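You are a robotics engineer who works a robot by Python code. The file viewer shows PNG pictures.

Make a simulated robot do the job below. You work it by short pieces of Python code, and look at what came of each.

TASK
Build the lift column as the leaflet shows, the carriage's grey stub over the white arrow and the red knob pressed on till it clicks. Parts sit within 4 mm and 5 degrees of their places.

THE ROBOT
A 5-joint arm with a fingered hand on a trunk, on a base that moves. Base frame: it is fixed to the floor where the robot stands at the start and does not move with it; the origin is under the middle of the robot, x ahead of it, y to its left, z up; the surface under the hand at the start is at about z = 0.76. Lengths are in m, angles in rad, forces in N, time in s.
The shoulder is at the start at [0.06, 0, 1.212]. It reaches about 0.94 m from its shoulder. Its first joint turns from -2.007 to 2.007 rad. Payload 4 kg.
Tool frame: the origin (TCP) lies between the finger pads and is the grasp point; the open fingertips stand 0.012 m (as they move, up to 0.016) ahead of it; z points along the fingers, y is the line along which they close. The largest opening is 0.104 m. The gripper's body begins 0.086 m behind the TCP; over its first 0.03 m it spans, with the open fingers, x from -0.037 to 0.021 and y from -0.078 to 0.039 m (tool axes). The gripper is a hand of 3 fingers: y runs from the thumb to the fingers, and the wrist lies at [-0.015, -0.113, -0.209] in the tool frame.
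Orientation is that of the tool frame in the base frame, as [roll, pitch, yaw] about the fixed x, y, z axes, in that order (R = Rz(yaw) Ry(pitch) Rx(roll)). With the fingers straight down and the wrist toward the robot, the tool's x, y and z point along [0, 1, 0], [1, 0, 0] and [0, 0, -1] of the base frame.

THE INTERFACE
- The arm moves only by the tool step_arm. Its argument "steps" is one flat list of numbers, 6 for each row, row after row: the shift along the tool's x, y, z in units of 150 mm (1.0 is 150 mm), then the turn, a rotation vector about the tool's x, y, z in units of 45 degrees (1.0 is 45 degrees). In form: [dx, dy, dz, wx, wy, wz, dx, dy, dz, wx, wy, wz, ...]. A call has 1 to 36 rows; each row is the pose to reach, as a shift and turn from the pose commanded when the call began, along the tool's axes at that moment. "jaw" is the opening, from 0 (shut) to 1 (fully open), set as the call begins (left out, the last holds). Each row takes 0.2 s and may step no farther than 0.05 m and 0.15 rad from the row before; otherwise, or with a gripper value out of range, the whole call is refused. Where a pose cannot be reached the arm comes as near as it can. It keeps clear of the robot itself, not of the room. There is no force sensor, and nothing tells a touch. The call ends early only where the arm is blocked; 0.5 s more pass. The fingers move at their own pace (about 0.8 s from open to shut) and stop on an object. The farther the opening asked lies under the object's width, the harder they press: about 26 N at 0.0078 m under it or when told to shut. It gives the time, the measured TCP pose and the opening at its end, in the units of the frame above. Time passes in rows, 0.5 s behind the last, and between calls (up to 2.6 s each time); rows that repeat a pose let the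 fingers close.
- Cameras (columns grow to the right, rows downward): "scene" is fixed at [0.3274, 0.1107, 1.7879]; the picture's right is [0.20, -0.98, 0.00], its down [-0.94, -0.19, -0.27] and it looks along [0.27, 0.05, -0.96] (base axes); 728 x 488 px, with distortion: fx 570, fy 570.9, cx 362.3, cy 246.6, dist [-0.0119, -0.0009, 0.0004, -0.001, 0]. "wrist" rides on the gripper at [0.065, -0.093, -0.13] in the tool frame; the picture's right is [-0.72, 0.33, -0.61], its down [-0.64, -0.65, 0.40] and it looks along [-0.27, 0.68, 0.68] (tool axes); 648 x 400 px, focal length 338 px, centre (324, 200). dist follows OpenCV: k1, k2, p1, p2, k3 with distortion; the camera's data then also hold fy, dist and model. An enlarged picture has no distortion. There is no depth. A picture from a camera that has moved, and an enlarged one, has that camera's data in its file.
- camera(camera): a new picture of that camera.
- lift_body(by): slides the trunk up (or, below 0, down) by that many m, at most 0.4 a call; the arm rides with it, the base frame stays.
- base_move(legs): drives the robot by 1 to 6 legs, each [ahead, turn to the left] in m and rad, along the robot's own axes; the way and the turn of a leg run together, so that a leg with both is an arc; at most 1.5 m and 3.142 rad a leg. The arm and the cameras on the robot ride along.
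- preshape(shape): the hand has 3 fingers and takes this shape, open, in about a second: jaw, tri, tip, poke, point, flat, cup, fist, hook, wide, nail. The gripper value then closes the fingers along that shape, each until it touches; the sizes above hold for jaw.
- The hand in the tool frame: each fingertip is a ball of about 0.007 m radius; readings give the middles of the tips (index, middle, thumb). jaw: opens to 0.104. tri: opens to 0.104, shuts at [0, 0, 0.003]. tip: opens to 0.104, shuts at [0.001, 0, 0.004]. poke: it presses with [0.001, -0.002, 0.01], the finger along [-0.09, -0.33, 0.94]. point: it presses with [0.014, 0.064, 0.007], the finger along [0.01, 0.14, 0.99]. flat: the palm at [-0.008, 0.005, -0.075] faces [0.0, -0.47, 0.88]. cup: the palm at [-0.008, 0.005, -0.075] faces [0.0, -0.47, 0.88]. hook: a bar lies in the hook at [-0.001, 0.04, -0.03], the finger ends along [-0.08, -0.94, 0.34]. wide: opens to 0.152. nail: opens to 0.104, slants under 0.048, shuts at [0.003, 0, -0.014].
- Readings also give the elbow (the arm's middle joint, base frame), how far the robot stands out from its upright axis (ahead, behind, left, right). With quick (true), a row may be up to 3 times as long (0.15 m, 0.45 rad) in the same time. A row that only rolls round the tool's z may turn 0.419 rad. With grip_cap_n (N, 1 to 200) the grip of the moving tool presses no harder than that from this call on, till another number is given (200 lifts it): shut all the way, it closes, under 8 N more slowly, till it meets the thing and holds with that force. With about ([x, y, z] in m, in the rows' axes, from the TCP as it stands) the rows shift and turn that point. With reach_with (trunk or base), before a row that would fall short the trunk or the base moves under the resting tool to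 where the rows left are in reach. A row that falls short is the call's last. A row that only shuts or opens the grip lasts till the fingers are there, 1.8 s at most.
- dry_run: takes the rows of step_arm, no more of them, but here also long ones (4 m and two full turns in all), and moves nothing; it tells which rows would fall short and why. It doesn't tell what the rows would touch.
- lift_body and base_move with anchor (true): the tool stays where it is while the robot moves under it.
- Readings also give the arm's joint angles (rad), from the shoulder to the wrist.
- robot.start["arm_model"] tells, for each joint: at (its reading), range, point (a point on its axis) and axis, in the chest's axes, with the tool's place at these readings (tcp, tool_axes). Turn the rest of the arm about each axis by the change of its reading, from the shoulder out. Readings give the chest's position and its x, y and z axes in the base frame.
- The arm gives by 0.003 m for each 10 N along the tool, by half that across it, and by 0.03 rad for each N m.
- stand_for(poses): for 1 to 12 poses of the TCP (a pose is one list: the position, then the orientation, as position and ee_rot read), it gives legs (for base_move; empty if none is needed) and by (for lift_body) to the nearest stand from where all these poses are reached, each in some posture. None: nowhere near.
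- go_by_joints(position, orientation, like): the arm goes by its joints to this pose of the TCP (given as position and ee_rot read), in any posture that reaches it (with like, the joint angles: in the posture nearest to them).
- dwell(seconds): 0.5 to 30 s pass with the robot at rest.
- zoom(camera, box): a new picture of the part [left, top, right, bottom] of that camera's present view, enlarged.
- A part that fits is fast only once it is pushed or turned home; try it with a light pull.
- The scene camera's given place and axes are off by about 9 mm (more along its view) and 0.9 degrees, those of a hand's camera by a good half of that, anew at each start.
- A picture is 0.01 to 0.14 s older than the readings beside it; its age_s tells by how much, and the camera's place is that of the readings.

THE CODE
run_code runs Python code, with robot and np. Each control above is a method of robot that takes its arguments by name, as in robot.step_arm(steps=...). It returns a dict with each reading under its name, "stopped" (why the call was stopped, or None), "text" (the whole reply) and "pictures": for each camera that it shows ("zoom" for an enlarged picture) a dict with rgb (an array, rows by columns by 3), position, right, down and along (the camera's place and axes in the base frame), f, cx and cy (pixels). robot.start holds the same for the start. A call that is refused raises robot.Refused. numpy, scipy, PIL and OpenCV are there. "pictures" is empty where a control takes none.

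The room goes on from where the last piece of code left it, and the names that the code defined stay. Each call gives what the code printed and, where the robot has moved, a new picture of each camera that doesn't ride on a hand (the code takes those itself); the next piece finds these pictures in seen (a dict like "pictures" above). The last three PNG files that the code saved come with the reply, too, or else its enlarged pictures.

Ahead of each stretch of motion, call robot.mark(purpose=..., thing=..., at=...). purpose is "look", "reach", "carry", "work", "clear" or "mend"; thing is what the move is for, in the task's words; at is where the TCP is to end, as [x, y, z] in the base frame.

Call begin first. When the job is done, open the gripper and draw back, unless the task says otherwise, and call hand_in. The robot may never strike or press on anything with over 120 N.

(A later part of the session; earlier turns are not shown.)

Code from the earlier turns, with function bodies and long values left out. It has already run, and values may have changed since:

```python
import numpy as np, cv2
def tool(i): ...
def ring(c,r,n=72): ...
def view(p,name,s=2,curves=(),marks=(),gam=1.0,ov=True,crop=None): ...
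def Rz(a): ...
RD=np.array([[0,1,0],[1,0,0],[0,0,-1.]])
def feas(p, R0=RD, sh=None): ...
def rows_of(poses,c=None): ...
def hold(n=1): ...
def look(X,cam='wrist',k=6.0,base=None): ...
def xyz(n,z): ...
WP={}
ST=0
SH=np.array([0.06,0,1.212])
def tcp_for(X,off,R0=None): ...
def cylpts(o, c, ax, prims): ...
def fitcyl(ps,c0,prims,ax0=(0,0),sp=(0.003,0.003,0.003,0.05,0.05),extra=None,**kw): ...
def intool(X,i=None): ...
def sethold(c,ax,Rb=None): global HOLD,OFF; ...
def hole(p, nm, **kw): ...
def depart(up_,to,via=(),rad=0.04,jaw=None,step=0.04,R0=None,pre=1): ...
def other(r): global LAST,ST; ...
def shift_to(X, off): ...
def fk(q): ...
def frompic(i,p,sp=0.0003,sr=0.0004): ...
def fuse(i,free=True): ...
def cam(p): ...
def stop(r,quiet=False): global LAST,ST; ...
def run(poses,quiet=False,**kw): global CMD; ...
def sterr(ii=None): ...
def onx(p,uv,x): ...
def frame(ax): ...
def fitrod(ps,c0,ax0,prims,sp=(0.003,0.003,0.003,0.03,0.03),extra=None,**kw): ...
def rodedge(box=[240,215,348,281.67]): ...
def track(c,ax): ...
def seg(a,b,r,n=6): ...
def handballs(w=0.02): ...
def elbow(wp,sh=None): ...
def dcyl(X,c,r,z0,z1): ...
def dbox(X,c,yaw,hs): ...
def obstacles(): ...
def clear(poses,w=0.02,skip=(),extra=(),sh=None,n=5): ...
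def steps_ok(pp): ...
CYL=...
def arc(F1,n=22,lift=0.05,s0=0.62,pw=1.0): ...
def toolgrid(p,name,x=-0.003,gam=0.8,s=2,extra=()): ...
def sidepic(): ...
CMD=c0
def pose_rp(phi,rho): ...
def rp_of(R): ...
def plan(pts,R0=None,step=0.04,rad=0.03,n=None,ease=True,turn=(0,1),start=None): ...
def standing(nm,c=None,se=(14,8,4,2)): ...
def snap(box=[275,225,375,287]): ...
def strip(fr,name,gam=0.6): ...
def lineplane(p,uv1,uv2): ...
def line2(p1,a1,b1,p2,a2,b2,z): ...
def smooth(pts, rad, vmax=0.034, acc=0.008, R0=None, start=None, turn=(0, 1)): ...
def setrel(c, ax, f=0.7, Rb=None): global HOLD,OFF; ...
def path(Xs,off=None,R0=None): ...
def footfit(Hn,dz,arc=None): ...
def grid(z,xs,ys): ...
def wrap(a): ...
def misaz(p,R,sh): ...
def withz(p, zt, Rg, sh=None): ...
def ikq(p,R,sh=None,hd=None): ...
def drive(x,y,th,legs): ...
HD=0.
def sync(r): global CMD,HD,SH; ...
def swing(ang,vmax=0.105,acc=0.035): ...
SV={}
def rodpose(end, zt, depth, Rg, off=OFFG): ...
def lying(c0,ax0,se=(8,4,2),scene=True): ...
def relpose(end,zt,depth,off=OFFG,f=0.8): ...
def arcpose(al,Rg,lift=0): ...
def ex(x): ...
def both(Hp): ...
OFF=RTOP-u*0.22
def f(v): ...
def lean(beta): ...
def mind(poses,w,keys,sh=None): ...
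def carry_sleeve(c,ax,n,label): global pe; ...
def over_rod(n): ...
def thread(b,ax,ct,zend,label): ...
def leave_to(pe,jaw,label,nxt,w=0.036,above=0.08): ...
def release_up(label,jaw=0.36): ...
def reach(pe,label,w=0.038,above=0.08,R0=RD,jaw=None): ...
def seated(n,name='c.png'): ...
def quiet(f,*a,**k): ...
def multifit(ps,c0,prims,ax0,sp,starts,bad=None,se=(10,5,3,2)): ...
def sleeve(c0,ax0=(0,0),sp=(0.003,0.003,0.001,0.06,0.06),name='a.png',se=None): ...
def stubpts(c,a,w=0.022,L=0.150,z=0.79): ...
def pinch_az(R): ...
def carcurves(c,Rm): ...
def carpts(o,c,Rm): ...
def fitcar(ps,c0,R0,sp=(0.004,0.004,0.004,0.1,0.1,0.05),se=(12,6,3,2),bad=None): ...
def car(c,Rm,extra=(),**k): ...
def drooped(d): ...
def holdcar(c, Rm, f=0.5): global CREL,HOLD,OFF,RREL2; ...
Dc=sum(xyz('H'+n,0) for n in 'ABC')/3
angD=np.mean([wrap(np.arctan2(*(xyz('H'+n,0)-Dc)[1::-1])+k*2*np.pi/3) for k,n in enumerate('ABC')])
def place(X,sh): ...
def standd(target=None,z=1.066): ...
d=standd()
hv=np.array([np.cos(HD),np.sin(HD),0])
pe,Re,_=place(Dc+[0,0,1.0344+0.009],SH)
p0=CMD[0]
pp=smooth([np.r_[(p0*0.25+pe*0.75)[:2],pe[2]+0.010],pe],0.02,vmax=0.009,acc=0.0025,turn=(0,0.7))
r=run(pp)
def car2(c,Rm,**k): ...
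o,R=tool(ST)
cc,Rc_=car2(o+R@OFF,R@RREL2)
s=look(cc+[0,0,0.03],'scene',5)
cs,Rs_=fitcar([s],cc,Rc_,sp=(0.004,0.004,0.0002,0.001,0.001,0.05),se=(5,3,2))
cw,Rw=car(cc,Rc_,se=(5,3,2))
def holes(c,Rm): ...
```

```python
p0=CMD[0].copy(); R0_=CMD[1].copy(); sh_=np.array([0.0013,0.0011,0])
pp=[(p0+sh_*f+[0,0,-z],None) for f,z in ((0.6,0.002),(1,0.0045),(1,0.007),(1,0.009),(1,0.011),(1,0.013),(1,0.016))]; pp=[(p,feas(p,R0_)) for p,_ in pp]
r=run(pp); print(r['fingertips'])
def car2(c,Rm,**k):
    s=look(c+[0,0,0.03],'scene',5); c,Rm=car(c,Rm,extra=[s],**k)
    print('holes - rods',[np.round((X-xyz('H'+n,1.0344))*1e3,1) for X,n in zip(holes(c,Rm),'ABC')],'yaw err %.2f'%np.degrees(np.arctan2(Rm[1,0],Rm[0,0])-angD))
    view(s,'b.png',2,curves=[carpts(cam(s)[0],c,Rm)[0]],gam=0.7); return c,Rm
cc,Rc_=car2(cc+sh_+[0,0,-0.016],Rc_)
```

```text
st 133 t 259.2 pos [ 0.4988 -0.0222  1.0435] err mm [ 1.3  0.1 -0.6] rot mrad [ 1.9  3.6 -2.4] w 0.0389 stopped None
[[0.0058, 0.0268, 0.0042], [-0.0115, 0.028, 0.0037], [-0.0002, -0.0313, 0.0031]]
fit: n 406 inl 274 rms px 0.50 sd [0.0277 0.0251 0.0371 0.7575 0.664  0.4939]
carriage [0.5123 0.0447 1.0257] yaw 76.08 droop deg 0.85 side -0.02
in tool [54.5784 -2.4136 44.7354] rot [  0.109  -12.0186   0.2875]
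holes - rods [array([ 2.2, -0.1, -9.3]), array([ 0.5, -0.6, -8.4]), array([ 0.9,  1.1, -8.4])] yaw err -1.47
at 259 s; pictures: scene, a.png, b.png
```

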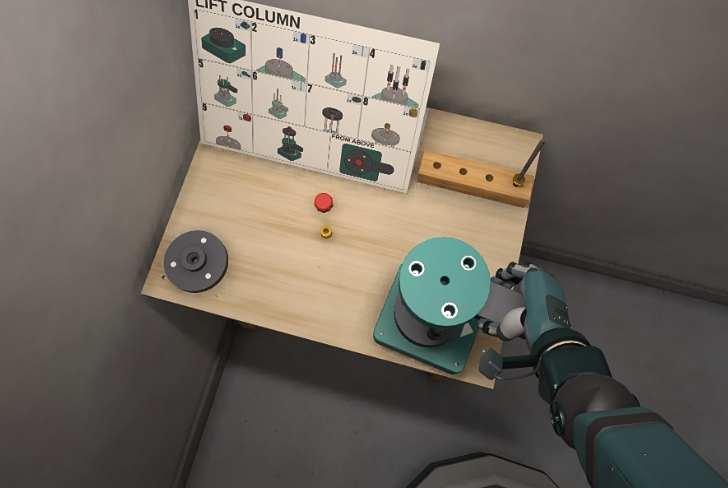

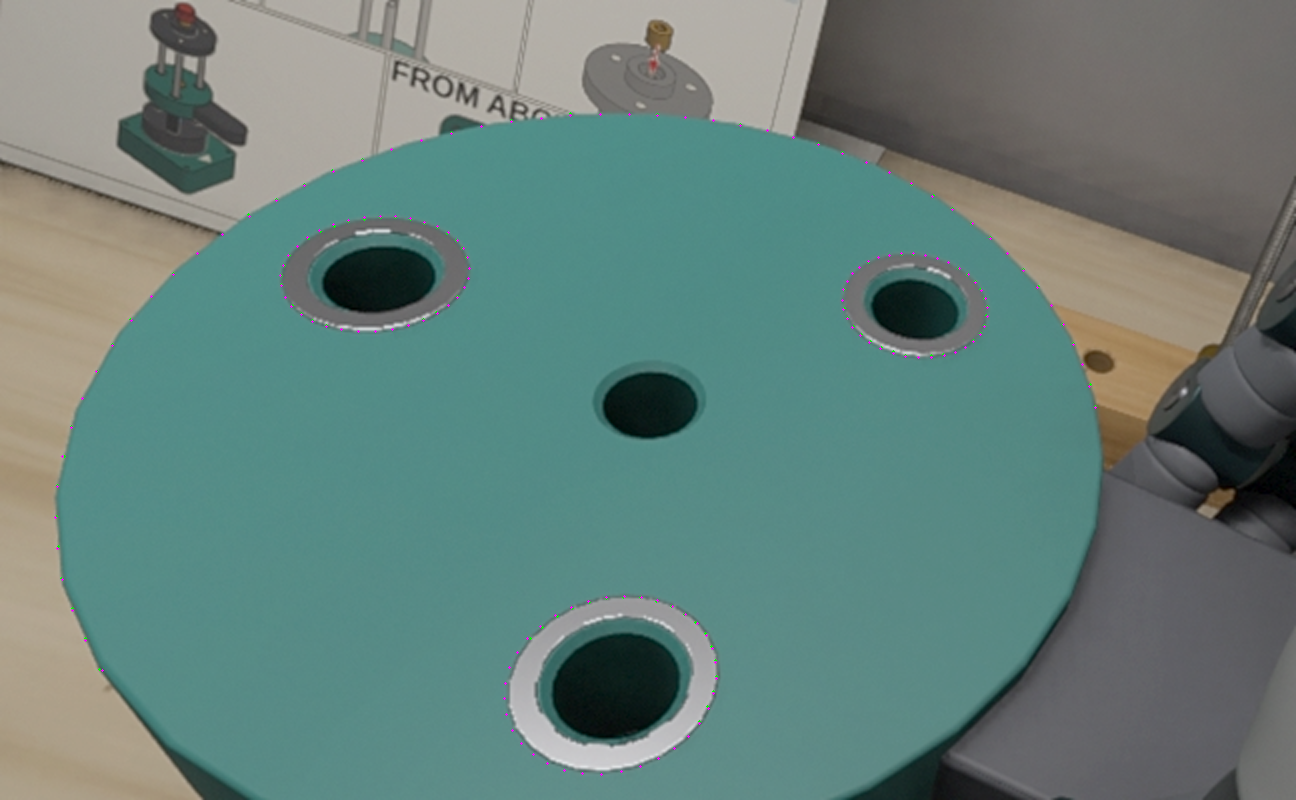

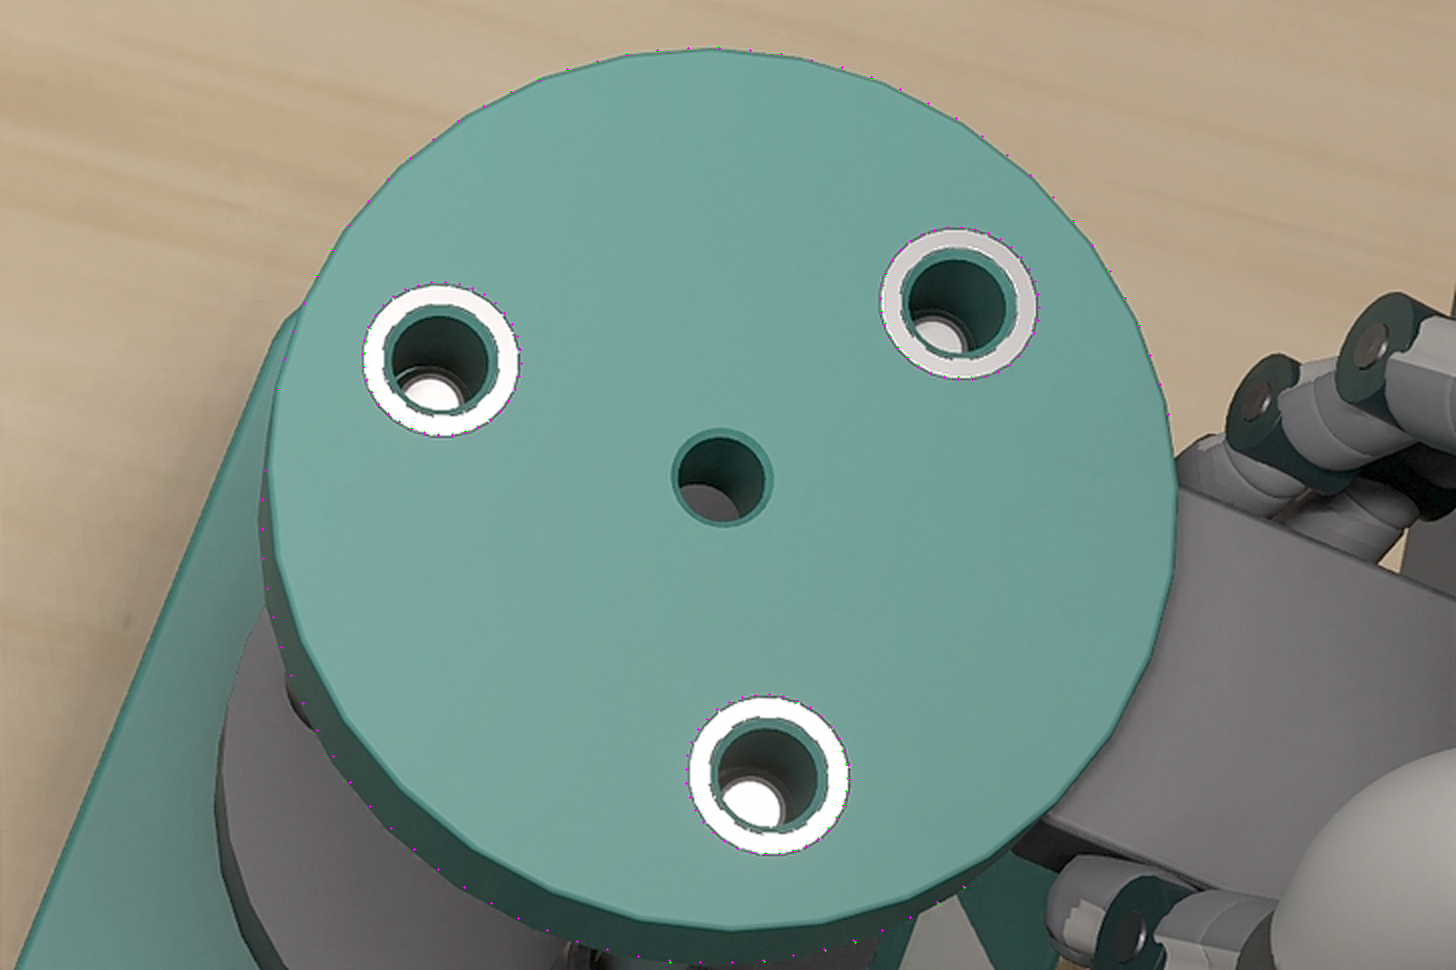

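```python
HOLD=CMD[1].copy(); p0=CMD[0].copy()
robot.mark(purpose='carry',thing='the carriage down the rods onto the sleeves',at=[float(x) for x in p0+[0,0,-0.132]])
pp=smooth([p0+[-0.0004,0,-0.055]],0.01,vmax=0.012,acc=0.004); print(len(pp))
r=run(pp); print(r['fingertips'])
cc,Rc_=car2(cc+[-0.001,0,-0.055],Rc_)
```

```text
8
st 134 t 261.2 pos [ 0.4985 -0.0217  0.9887] err mm [ 1.4  0.6 -0.3] rot mrad [ 3.2 -3.1 -0.2] w 0.0389 stopped None
[[0.0058, 0.0268, 0.0042], [-0.0115, 0.028, 0.0037], [-0.0002, -0.0313, 0.0031]]
fit: n 366 inl 204 rms px 0.50 sd [0.038  0.0282 0.044  0.8102 0.9121 0.493 ]
carriage [0.5115 0.0451 0.9712] yaw 76.34 droop deg 1.31 side 0.14
in tool [54.3063 -2.7829 44.507 ] rot [  0.634  -12.6418   0.3444]
holes - rods [array([  1.3,   0.3, -64.1]), array([ -0.1,  -0.1, -62.8]), array([  0.2,   1.3, -62.6])] yaw err -1.21
at 261 s; pictures: scene, a.png, b.png
```

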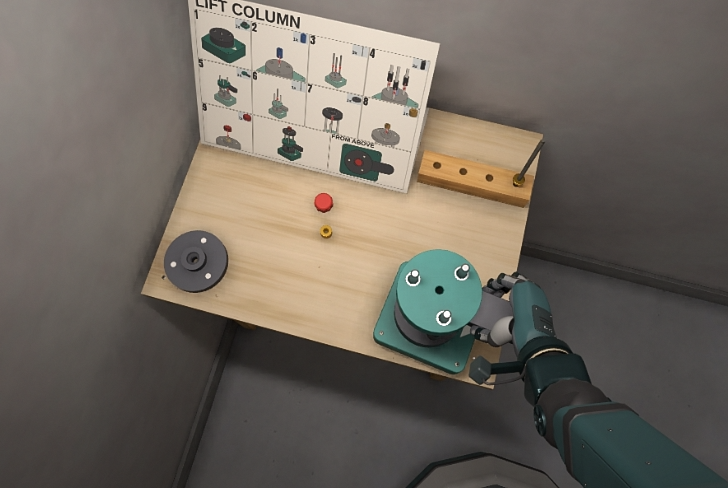

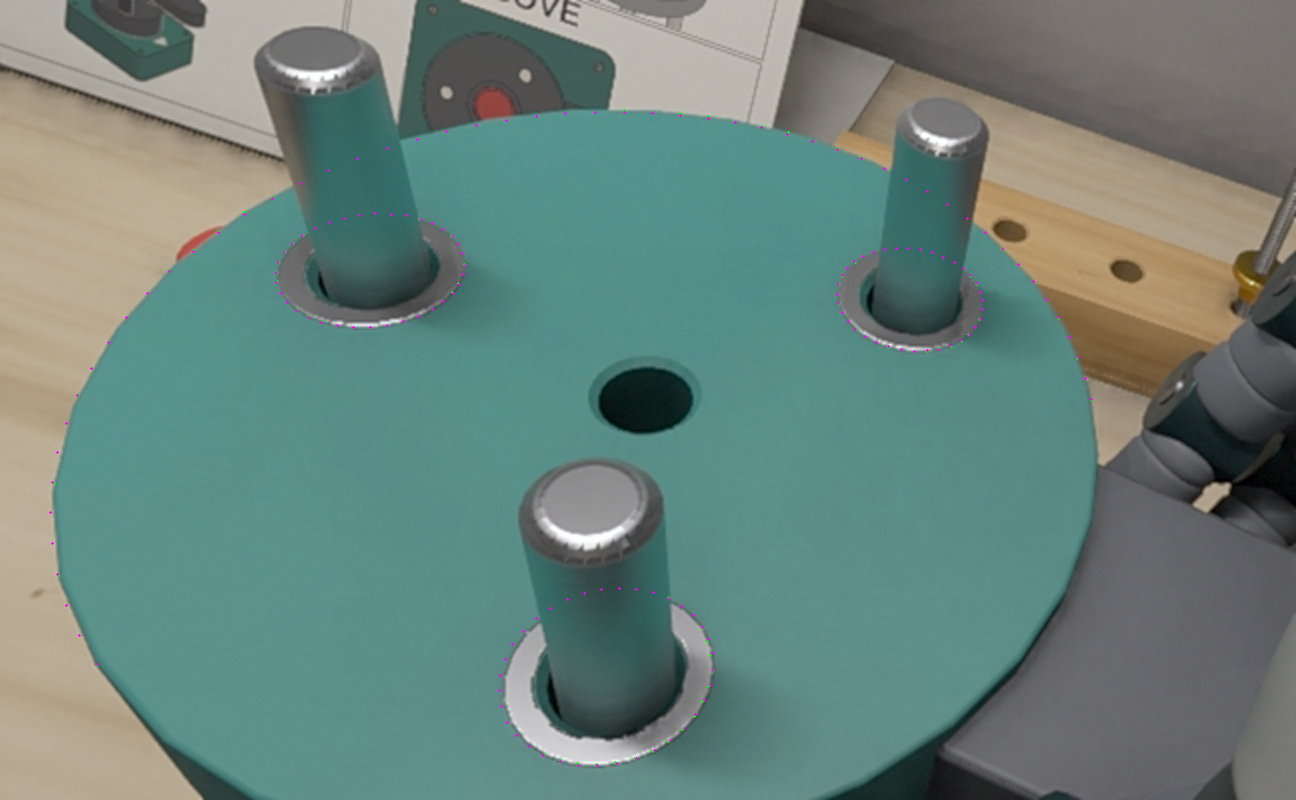

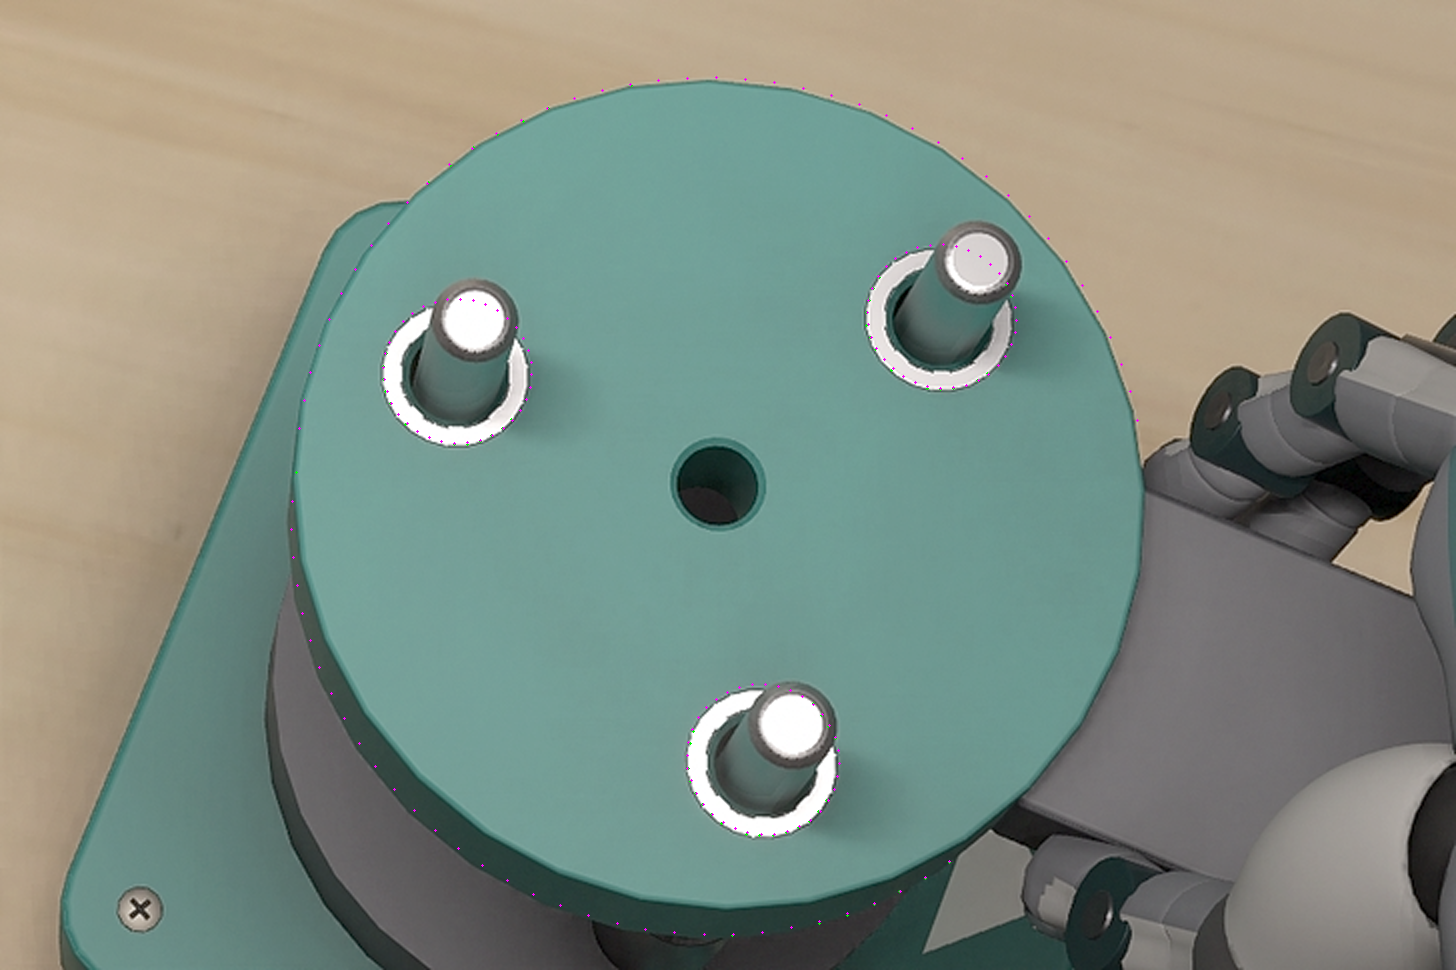

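```python
p0=CMD[0].copy(); pp=smooth([p0+[0.0003,-0.0003,-0.078]],0.01,vmax=0.014,acc=0.004); print(len(pp)); clear(pp,0.064)
r=run(pp); print(r['fingertips'])
cc,Rc_=car2(np.r_[Dc[:2],0.8945],Rz(angD-0.015))
view(WP,'c.png',2,gam=0.7)
```

```text
9
clear [(('fing', 'slB'), 27, 8), (('fing', 'rodB'), 28, 0), (('thumb', 'slC'), 30, 8), (('thumb', 'rodC'), 33, 0), (('fing', 'disk'), 53, 8)]
st 135 t 263.3 pos [ 0.4988 -0.0218  0.9114] err mm [1.4 0.8 0.4] rot mrad [ 3.2 -2.3  1.5] w 0.0392 stopped None
[[0.0058, 0.0268, 0.0042], [-0.0115, 0.028, 0.0037], [-0.0013, -0.0317, 0.0028]]
fit: n 347 inl 227 rms px 0.51 sd [0.0303 0.0291 0.0417 0.8201 0.8249 0.5597]
carriage [0.5116 0.0452 0.8937] yaw 77.09 droop deg 0.70 side -0.15
in tool [54.4167 -2.9668 44.6911] rot [  0.5391 -12.0334  -0.4263]
holes - rods [array([   0.9,    0.6, -141.1]), array([   0.3,    0.4, -140.3]), array([   0.4,    0.9, -140.5])] yaw err -0.46
at 263 s; pictures: scene, a.png, b.png, c.png
```

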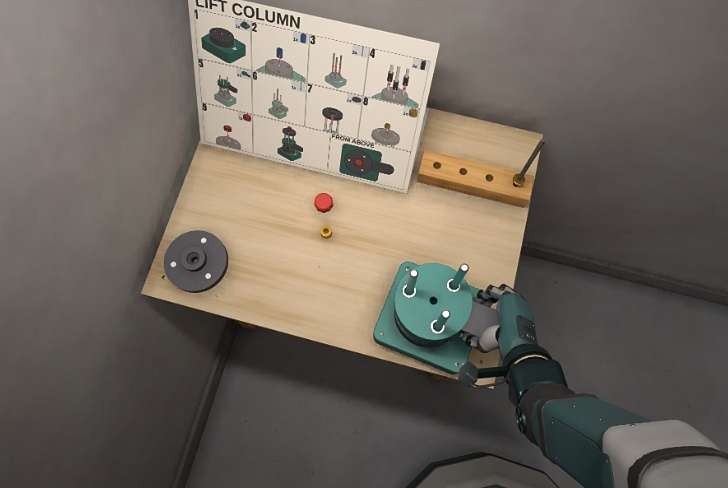

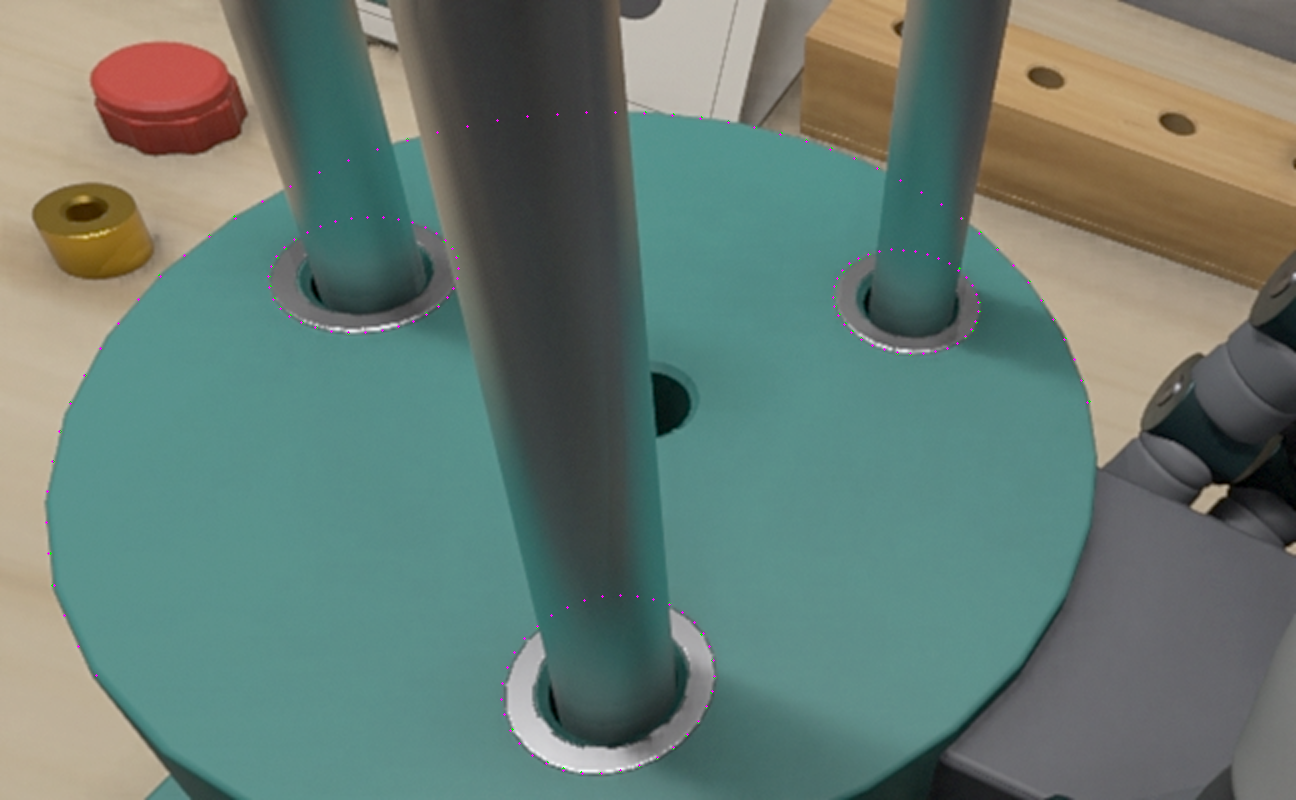

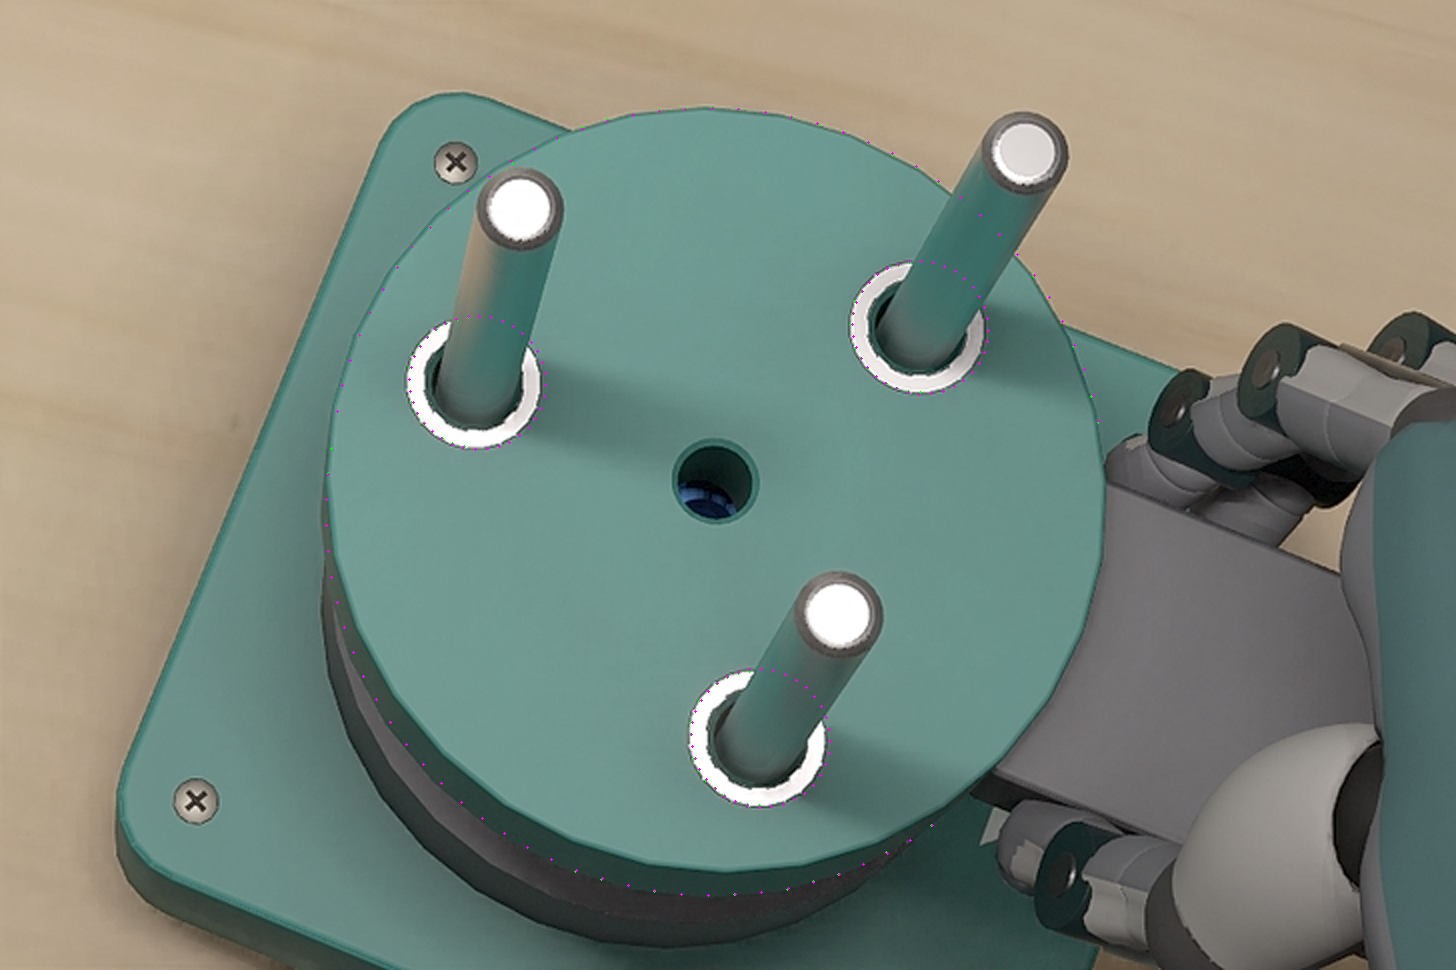

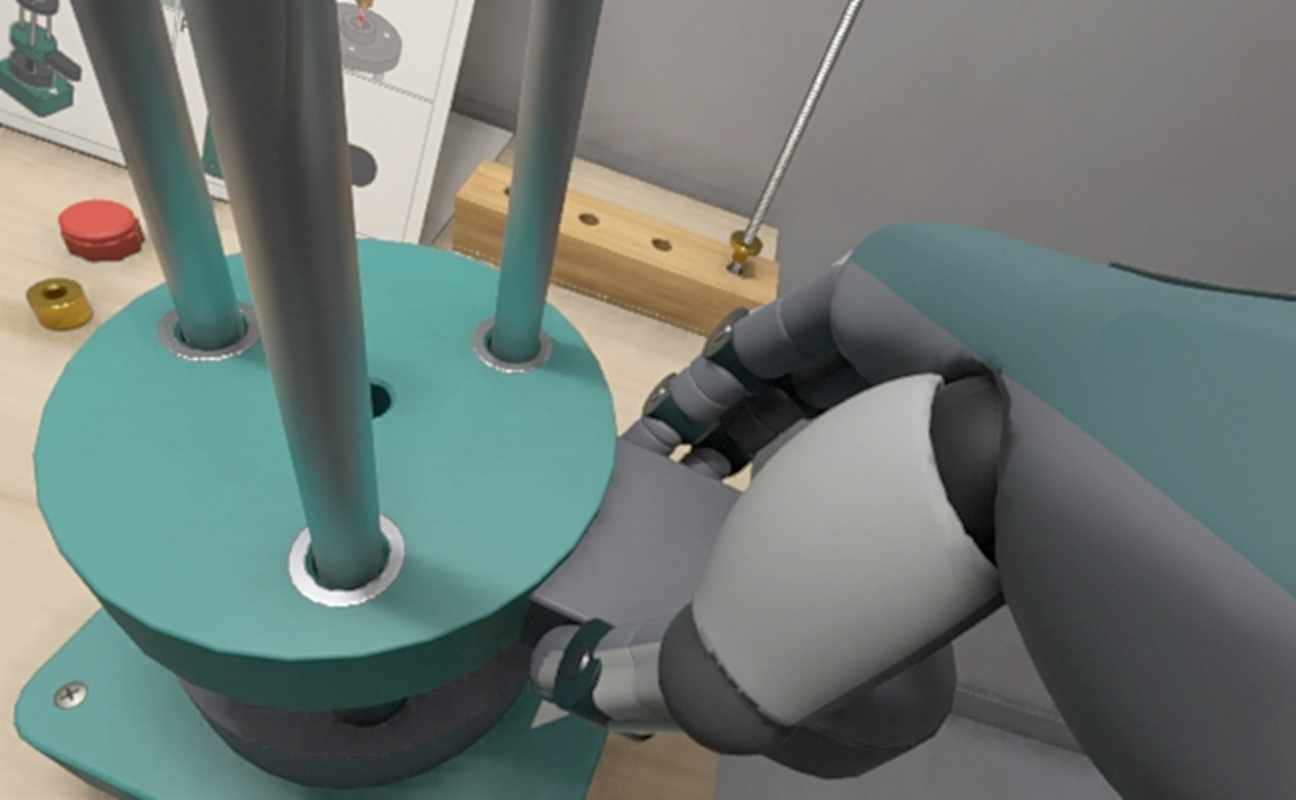

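```python
p0=CMD[0].copy(); up=p0+np.array([0.004,-0.016,0.05])
robot.mark(purpose='clear',thing='the carriage, on the sleeves',at=[float(x) for x in up])
pp=hold(2)+smooth([up],0.01,vmax=0.03,acc=0.012); r=run(pp,jaw=0.64); print(r['fingertips'])
cc,Rc_=car2(np.r_[Dc[:2],0.894],Rz(angD))
CYL['car']=(Dc,0.06,0.894,0.9245)
for k,s_ in enumerate((0.07,0.09,0.11,0.126)): CYL['stub%d'%k]=(Dc-s_*np.array([np.cos(angD),np.sin(angD),0]),0.024,0.894,0.9185)
SCR=[('side',-0.145,0.0039,-0.004,60),('far',-0.0012,0.0039,8)]
NUT=[('full',-0.15,0.011,30)]
ts=np.array([0.7825,-0.0828,0.976])
ss=look(ts+[0,0,-0.08],'scene',6)
view(ss,'a.png',2,curves=[cylpts(cam(ss)[0],ts,np.array([0,0,1.]),SCR+NUT)[0]],gam=0.7)
q=SV['scr_side2']; view(q,'b.png',2,curves=[cylpts(cam(q)[0],ts,np.array([0,0,1.]),SCR+NUT)[0]],gam=0.7)
q=SV['scr_side']; view(q,'c.png',2,curves=[cylpts(cam(q)[0],ts,np.array([0,0,1.]),SCR+NUT+[('full',-0.1535,0.011,30),('full',-0.165,0.0051,30)])[0]],gam=0.7)
```

```text
st 136 t 266.3 pos [ 0.5038 -0.0381  0.9606] err mm [ 2.5  0.5 -0.5] rot mrad [-0.   3.4  0.6] w 0.068 stopped None
[[0.0061, 0.0407, 0.0042], [-0.0104, 0.0404, 0.0045], [-0.0002, -0.0424, 0.0035]]
fit: n 355 inl 225 rms px 0.53 sd [0.032  0.0349 0.055  1.0888 1.1066 0.5838]
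carriage [0.5112 0.0454 0.8941] yaw 77.00 droop deg 0.12 side 0.02
in tool [ 47.3016 -14.5859  94.8567] rot [  1.0378 -11.1951  -2.1834]
holes - rods [array([   0.6,    0.7, -140.4]), array([  -0.1,    0.5, -140.3]), array([   0.1,    1.1, -140.3])] yaw err -0.55
at 266 s; pictures: scene, a.png, b.png, c.png
```

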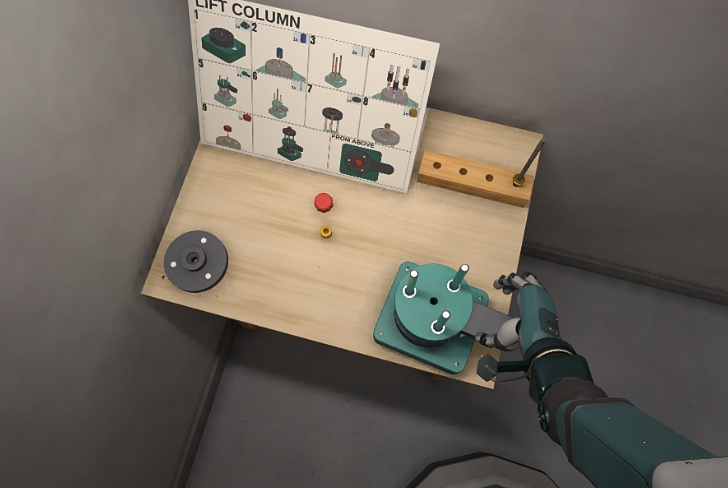

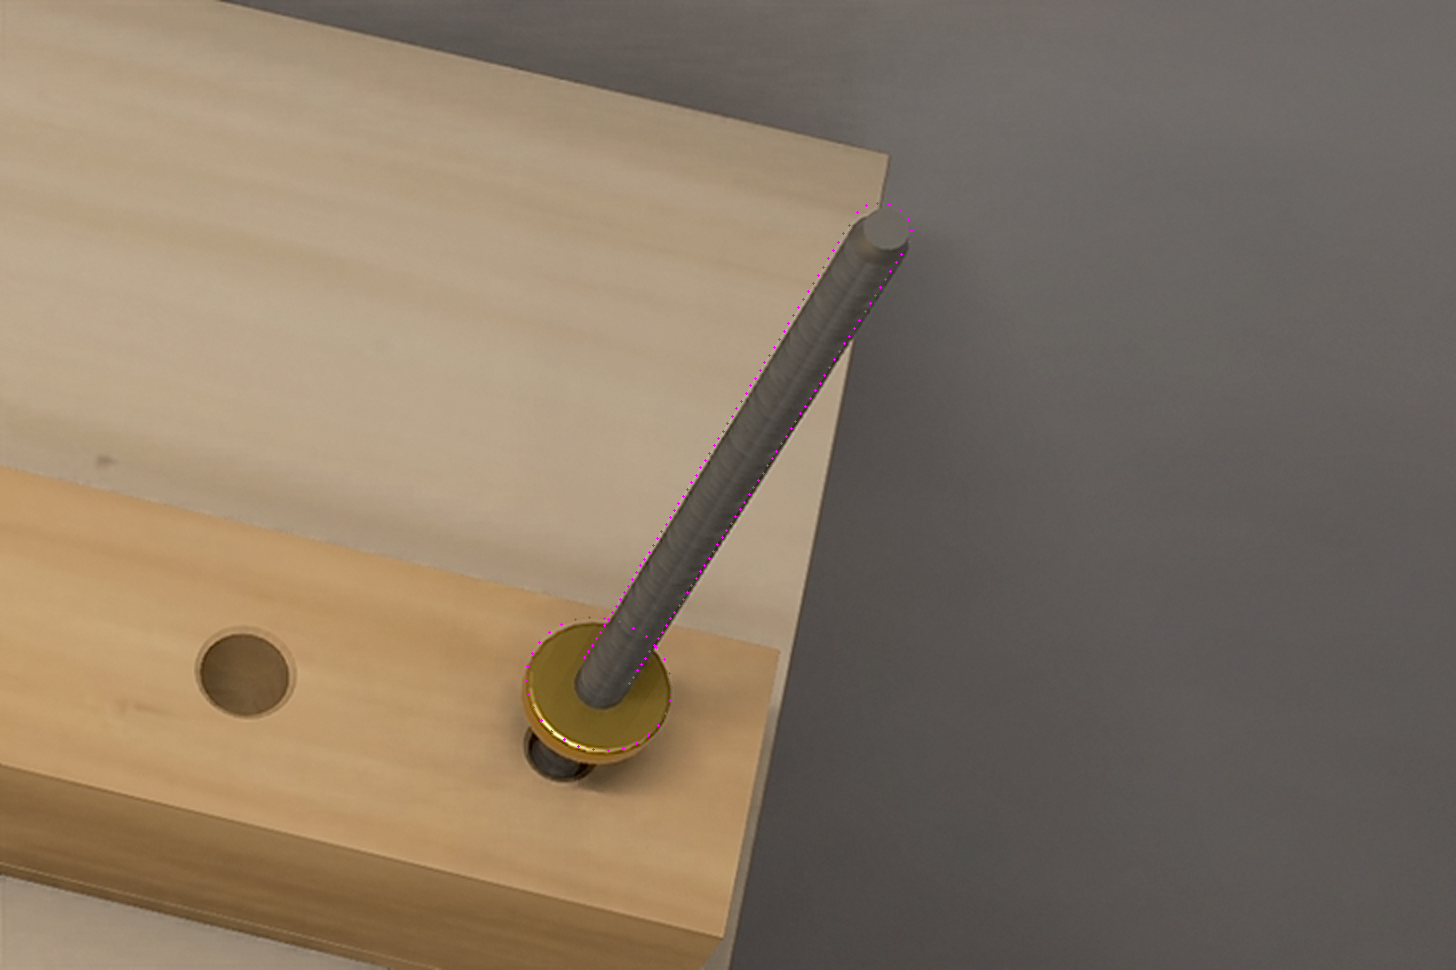

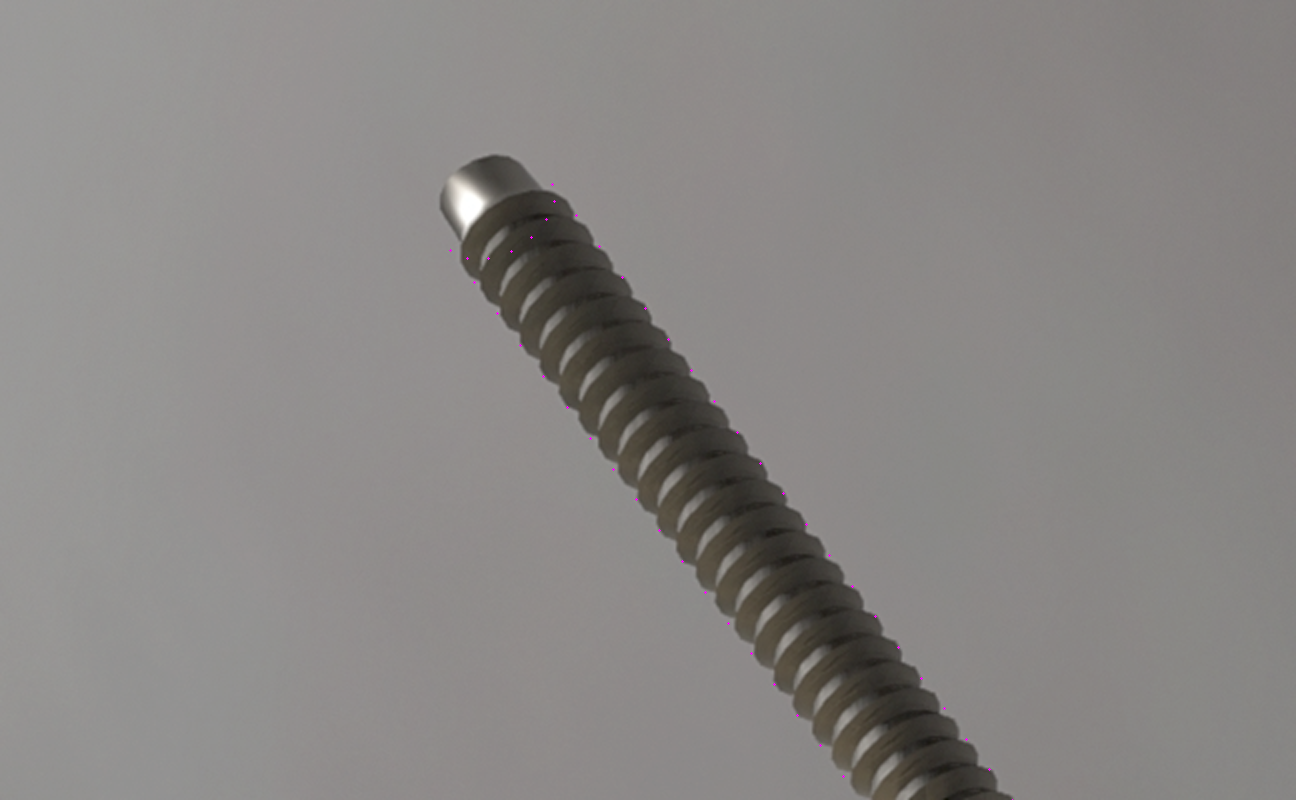

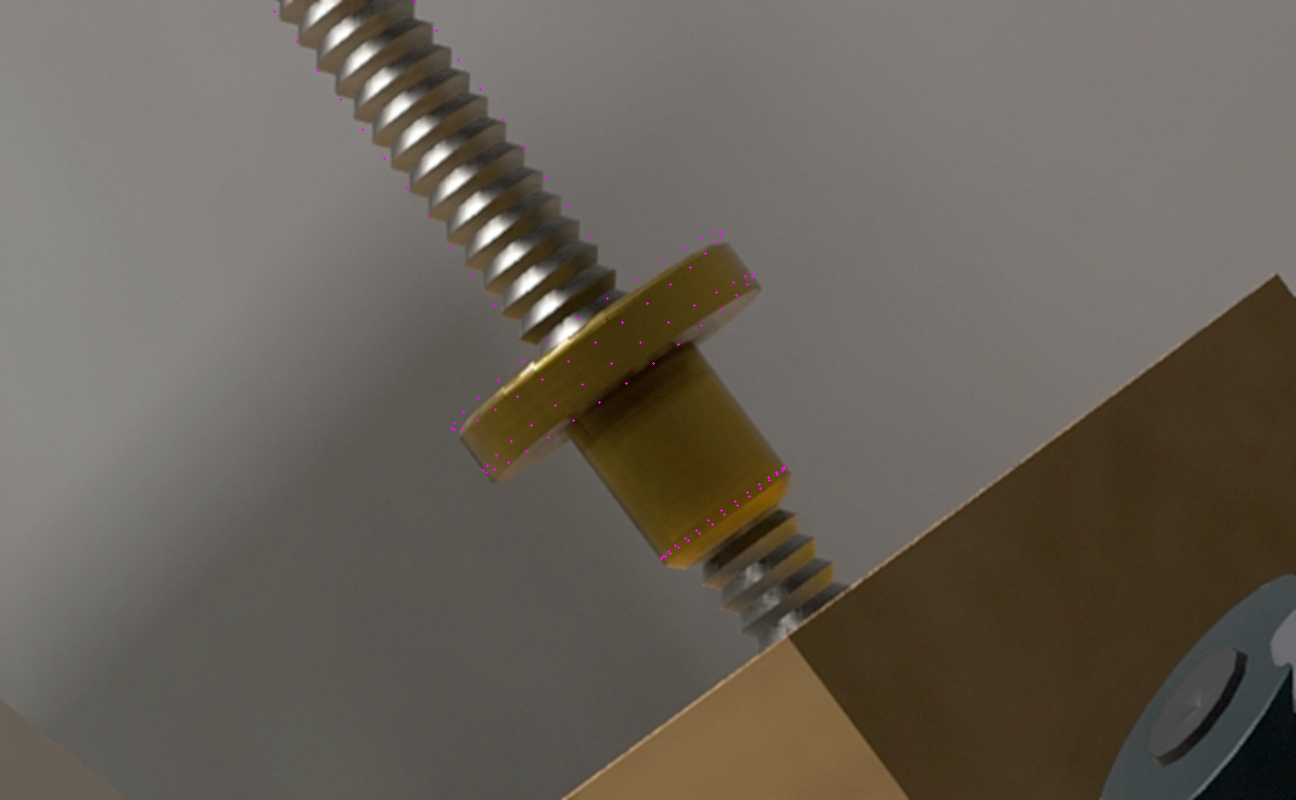

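```python
CMD=(CMD[0]+[0.001,0.0006,0],CMD[1])
ts=np.array([0.7822,-0.0834,0.976]); GT=np.array([-0.0016,0.0015,-0.018]); HOLD=RD.copy()
pa=tcp_for(ts+[0,0,0.037],GT,RD); p0=CMD[0]
pp=smooth([p0+[0.04,-0.025,0.05],pa+[-0.03,0,0.025],pa],0.05,vmax=0.045,acc=0.013,R0=RD,turn=(0.1,0.85))
print(len(pp),steps_ok(pp)); clear(pp,0.04); assert robot.dry_run(steps=rows_of(pp))['text'].startswith('every row')
robot.mark(purpose='reach',thing='the lead screw in the rack',at=[float(x) for x in tcp_for(ts,GT,RD)])
r=run(pp,jaw=0.17); print(r['fingertips'])
SCR=[('side',-0.142,0.00385,-0.006,60),('full',0,0.0031,16),('near',-0.1510,0.011,16),('side',-0.1535,0.011,-0.1515,2)]
SCR=[('side',-0.142,0.00385,-0.006,60),('far',0,0.0031,10),('near',-0.1540,0.011,20)]
def screw(c0,ax0=(0,0),sp=(0.003,0.003,0.0005,0.02,0.02),se=(8,4,2),scene=False):
    c0=np.array(c0); a=np.r_[ax0,1.]; ps=[look(c0-a*0.02,'wrist',5),look(c0-a*0.135,'wrist',6)]
    if scene: ps.append(look(c0-a*0.12,'scene',6))
    c,ax,cv=fitcyl(ps,c0,SCR,ax0=ax0,sp=sp,searches=se); print('screw top',c,ax,'tool',intool(c)*1e3)
    for p,v,n in zip(ps,cv,'abc'): view(p,n+'.png',2,curves=[v],gam=0.6)
    return c,ax
c,ax=screw(ts)
```

```text
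11 (np.float64(0.03949912812336041), np.float64(0.10829309769769187))
clear [(('fing', 'screw'), 18, 9), (('thumb', 'screw'), 22, 10), (('fing', 'stub1'), 36, 0), (('fing', 'stub2'), 37, 0), (('thumb', 'car'), 38, 0)]
st 137 t 268.8 pos [ 0.7804 -0.0825  0.9942] err mm [-0.1 -0.5 -0.8] rot mrad [-2.4  4.7  2.2] w 0.0156 stopped None
[[0.0058, 0.0163, 0.0045], [-0.0106, 0.0157, 0.0041], [-0.0004, -0.016, 0.0029]]
fit: n 207 inl 198 rms px 0.34 sd [0.163  0.0846 0.2352 0.6714 0.3705]
screw top [ 0.7807 -0.0816  0.9783] [-0.0075  0.0033  1.    ] tool [ 0.8817  0.4616 15.8733]
at 269 s; pictures: scene, a.png, b.png
```

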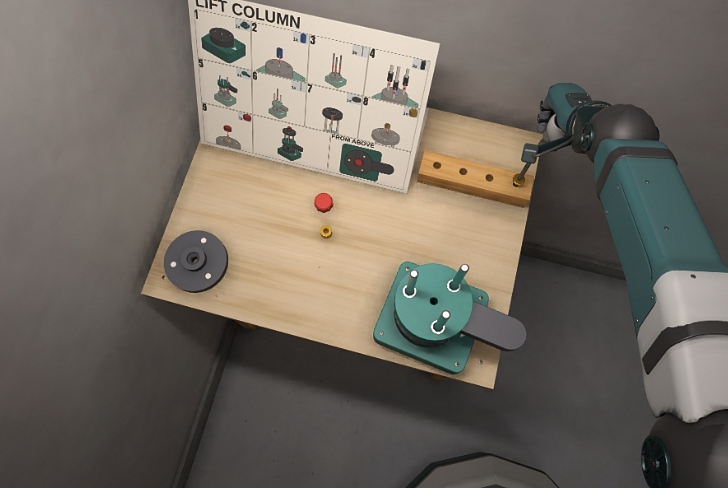

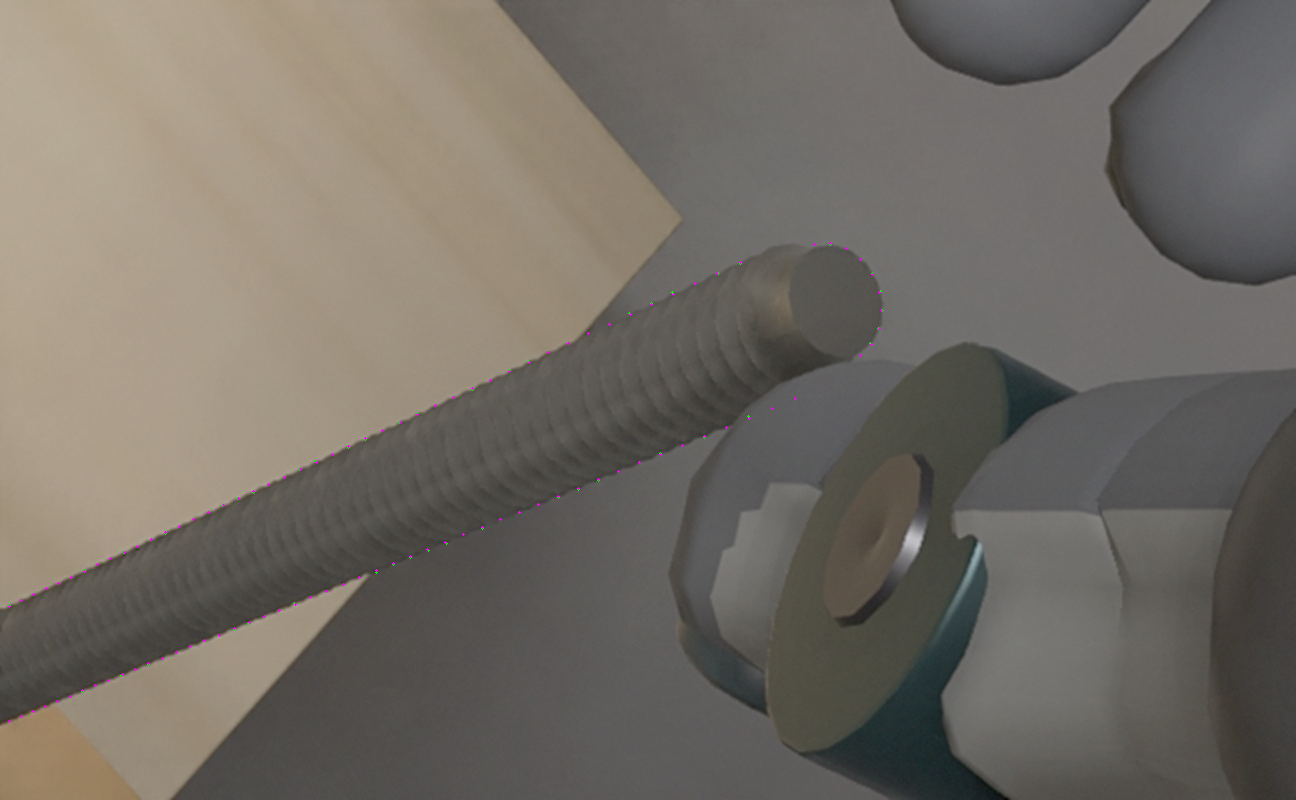

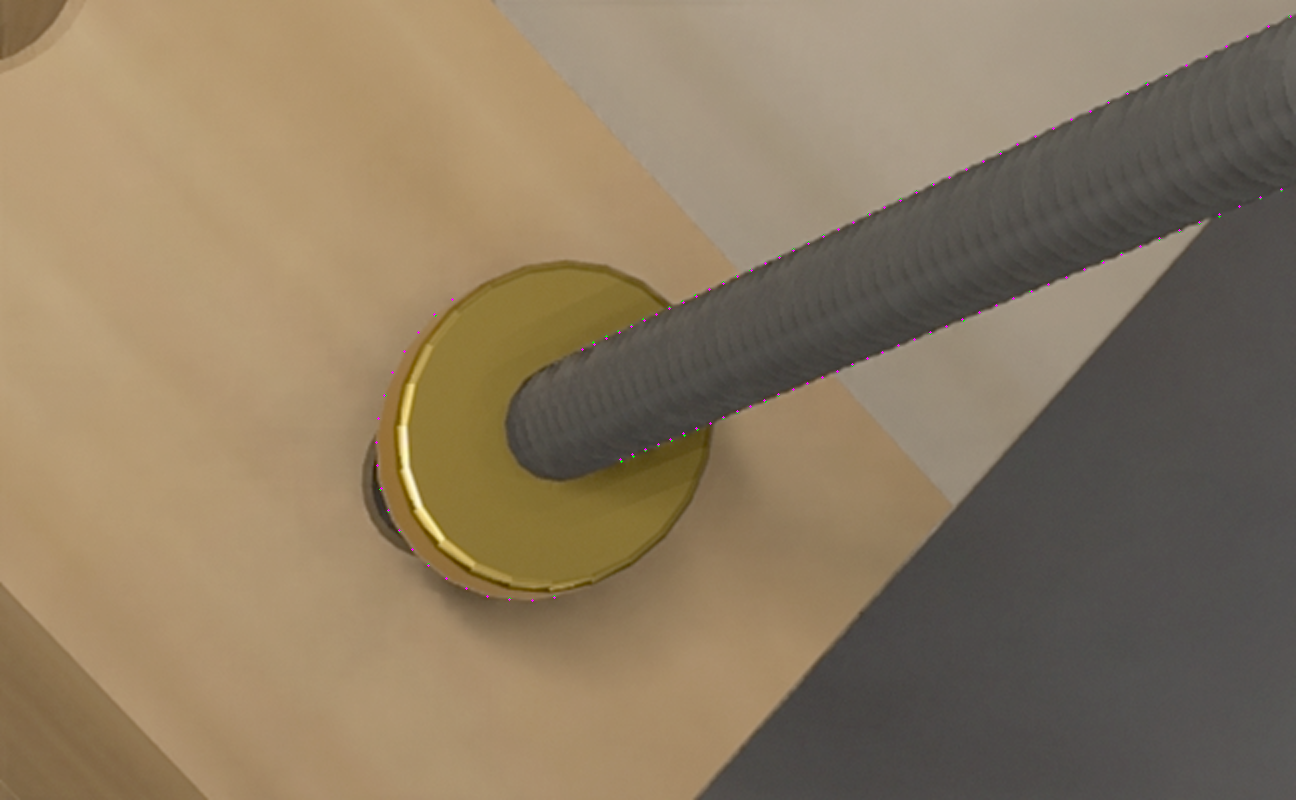

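```python
import inspect
SCR=[('side', -0.142, 0.0040, -0.006, 60), ('far', 0, 0.0032, 10), ('near', -0.154, 0.011, 20)]
c,ax=screw([0.7815,-0.0828,0.976],sp=(0.003,0.003,0.0005,0.01,0.01),scene=True)
```

```text
fit: n 328 inl 231 rms px 0.39 sd [0.1451 0.0746 0.2102 0.5942 0.3309]
screw top [ 0.7844 -0.0836  0.9727] [ 0.0068 -0.0038  1.    ] tool [-1.5249  3.9972 21.4639]
at 269 s; pictures: a.png, b.png, c.png
```

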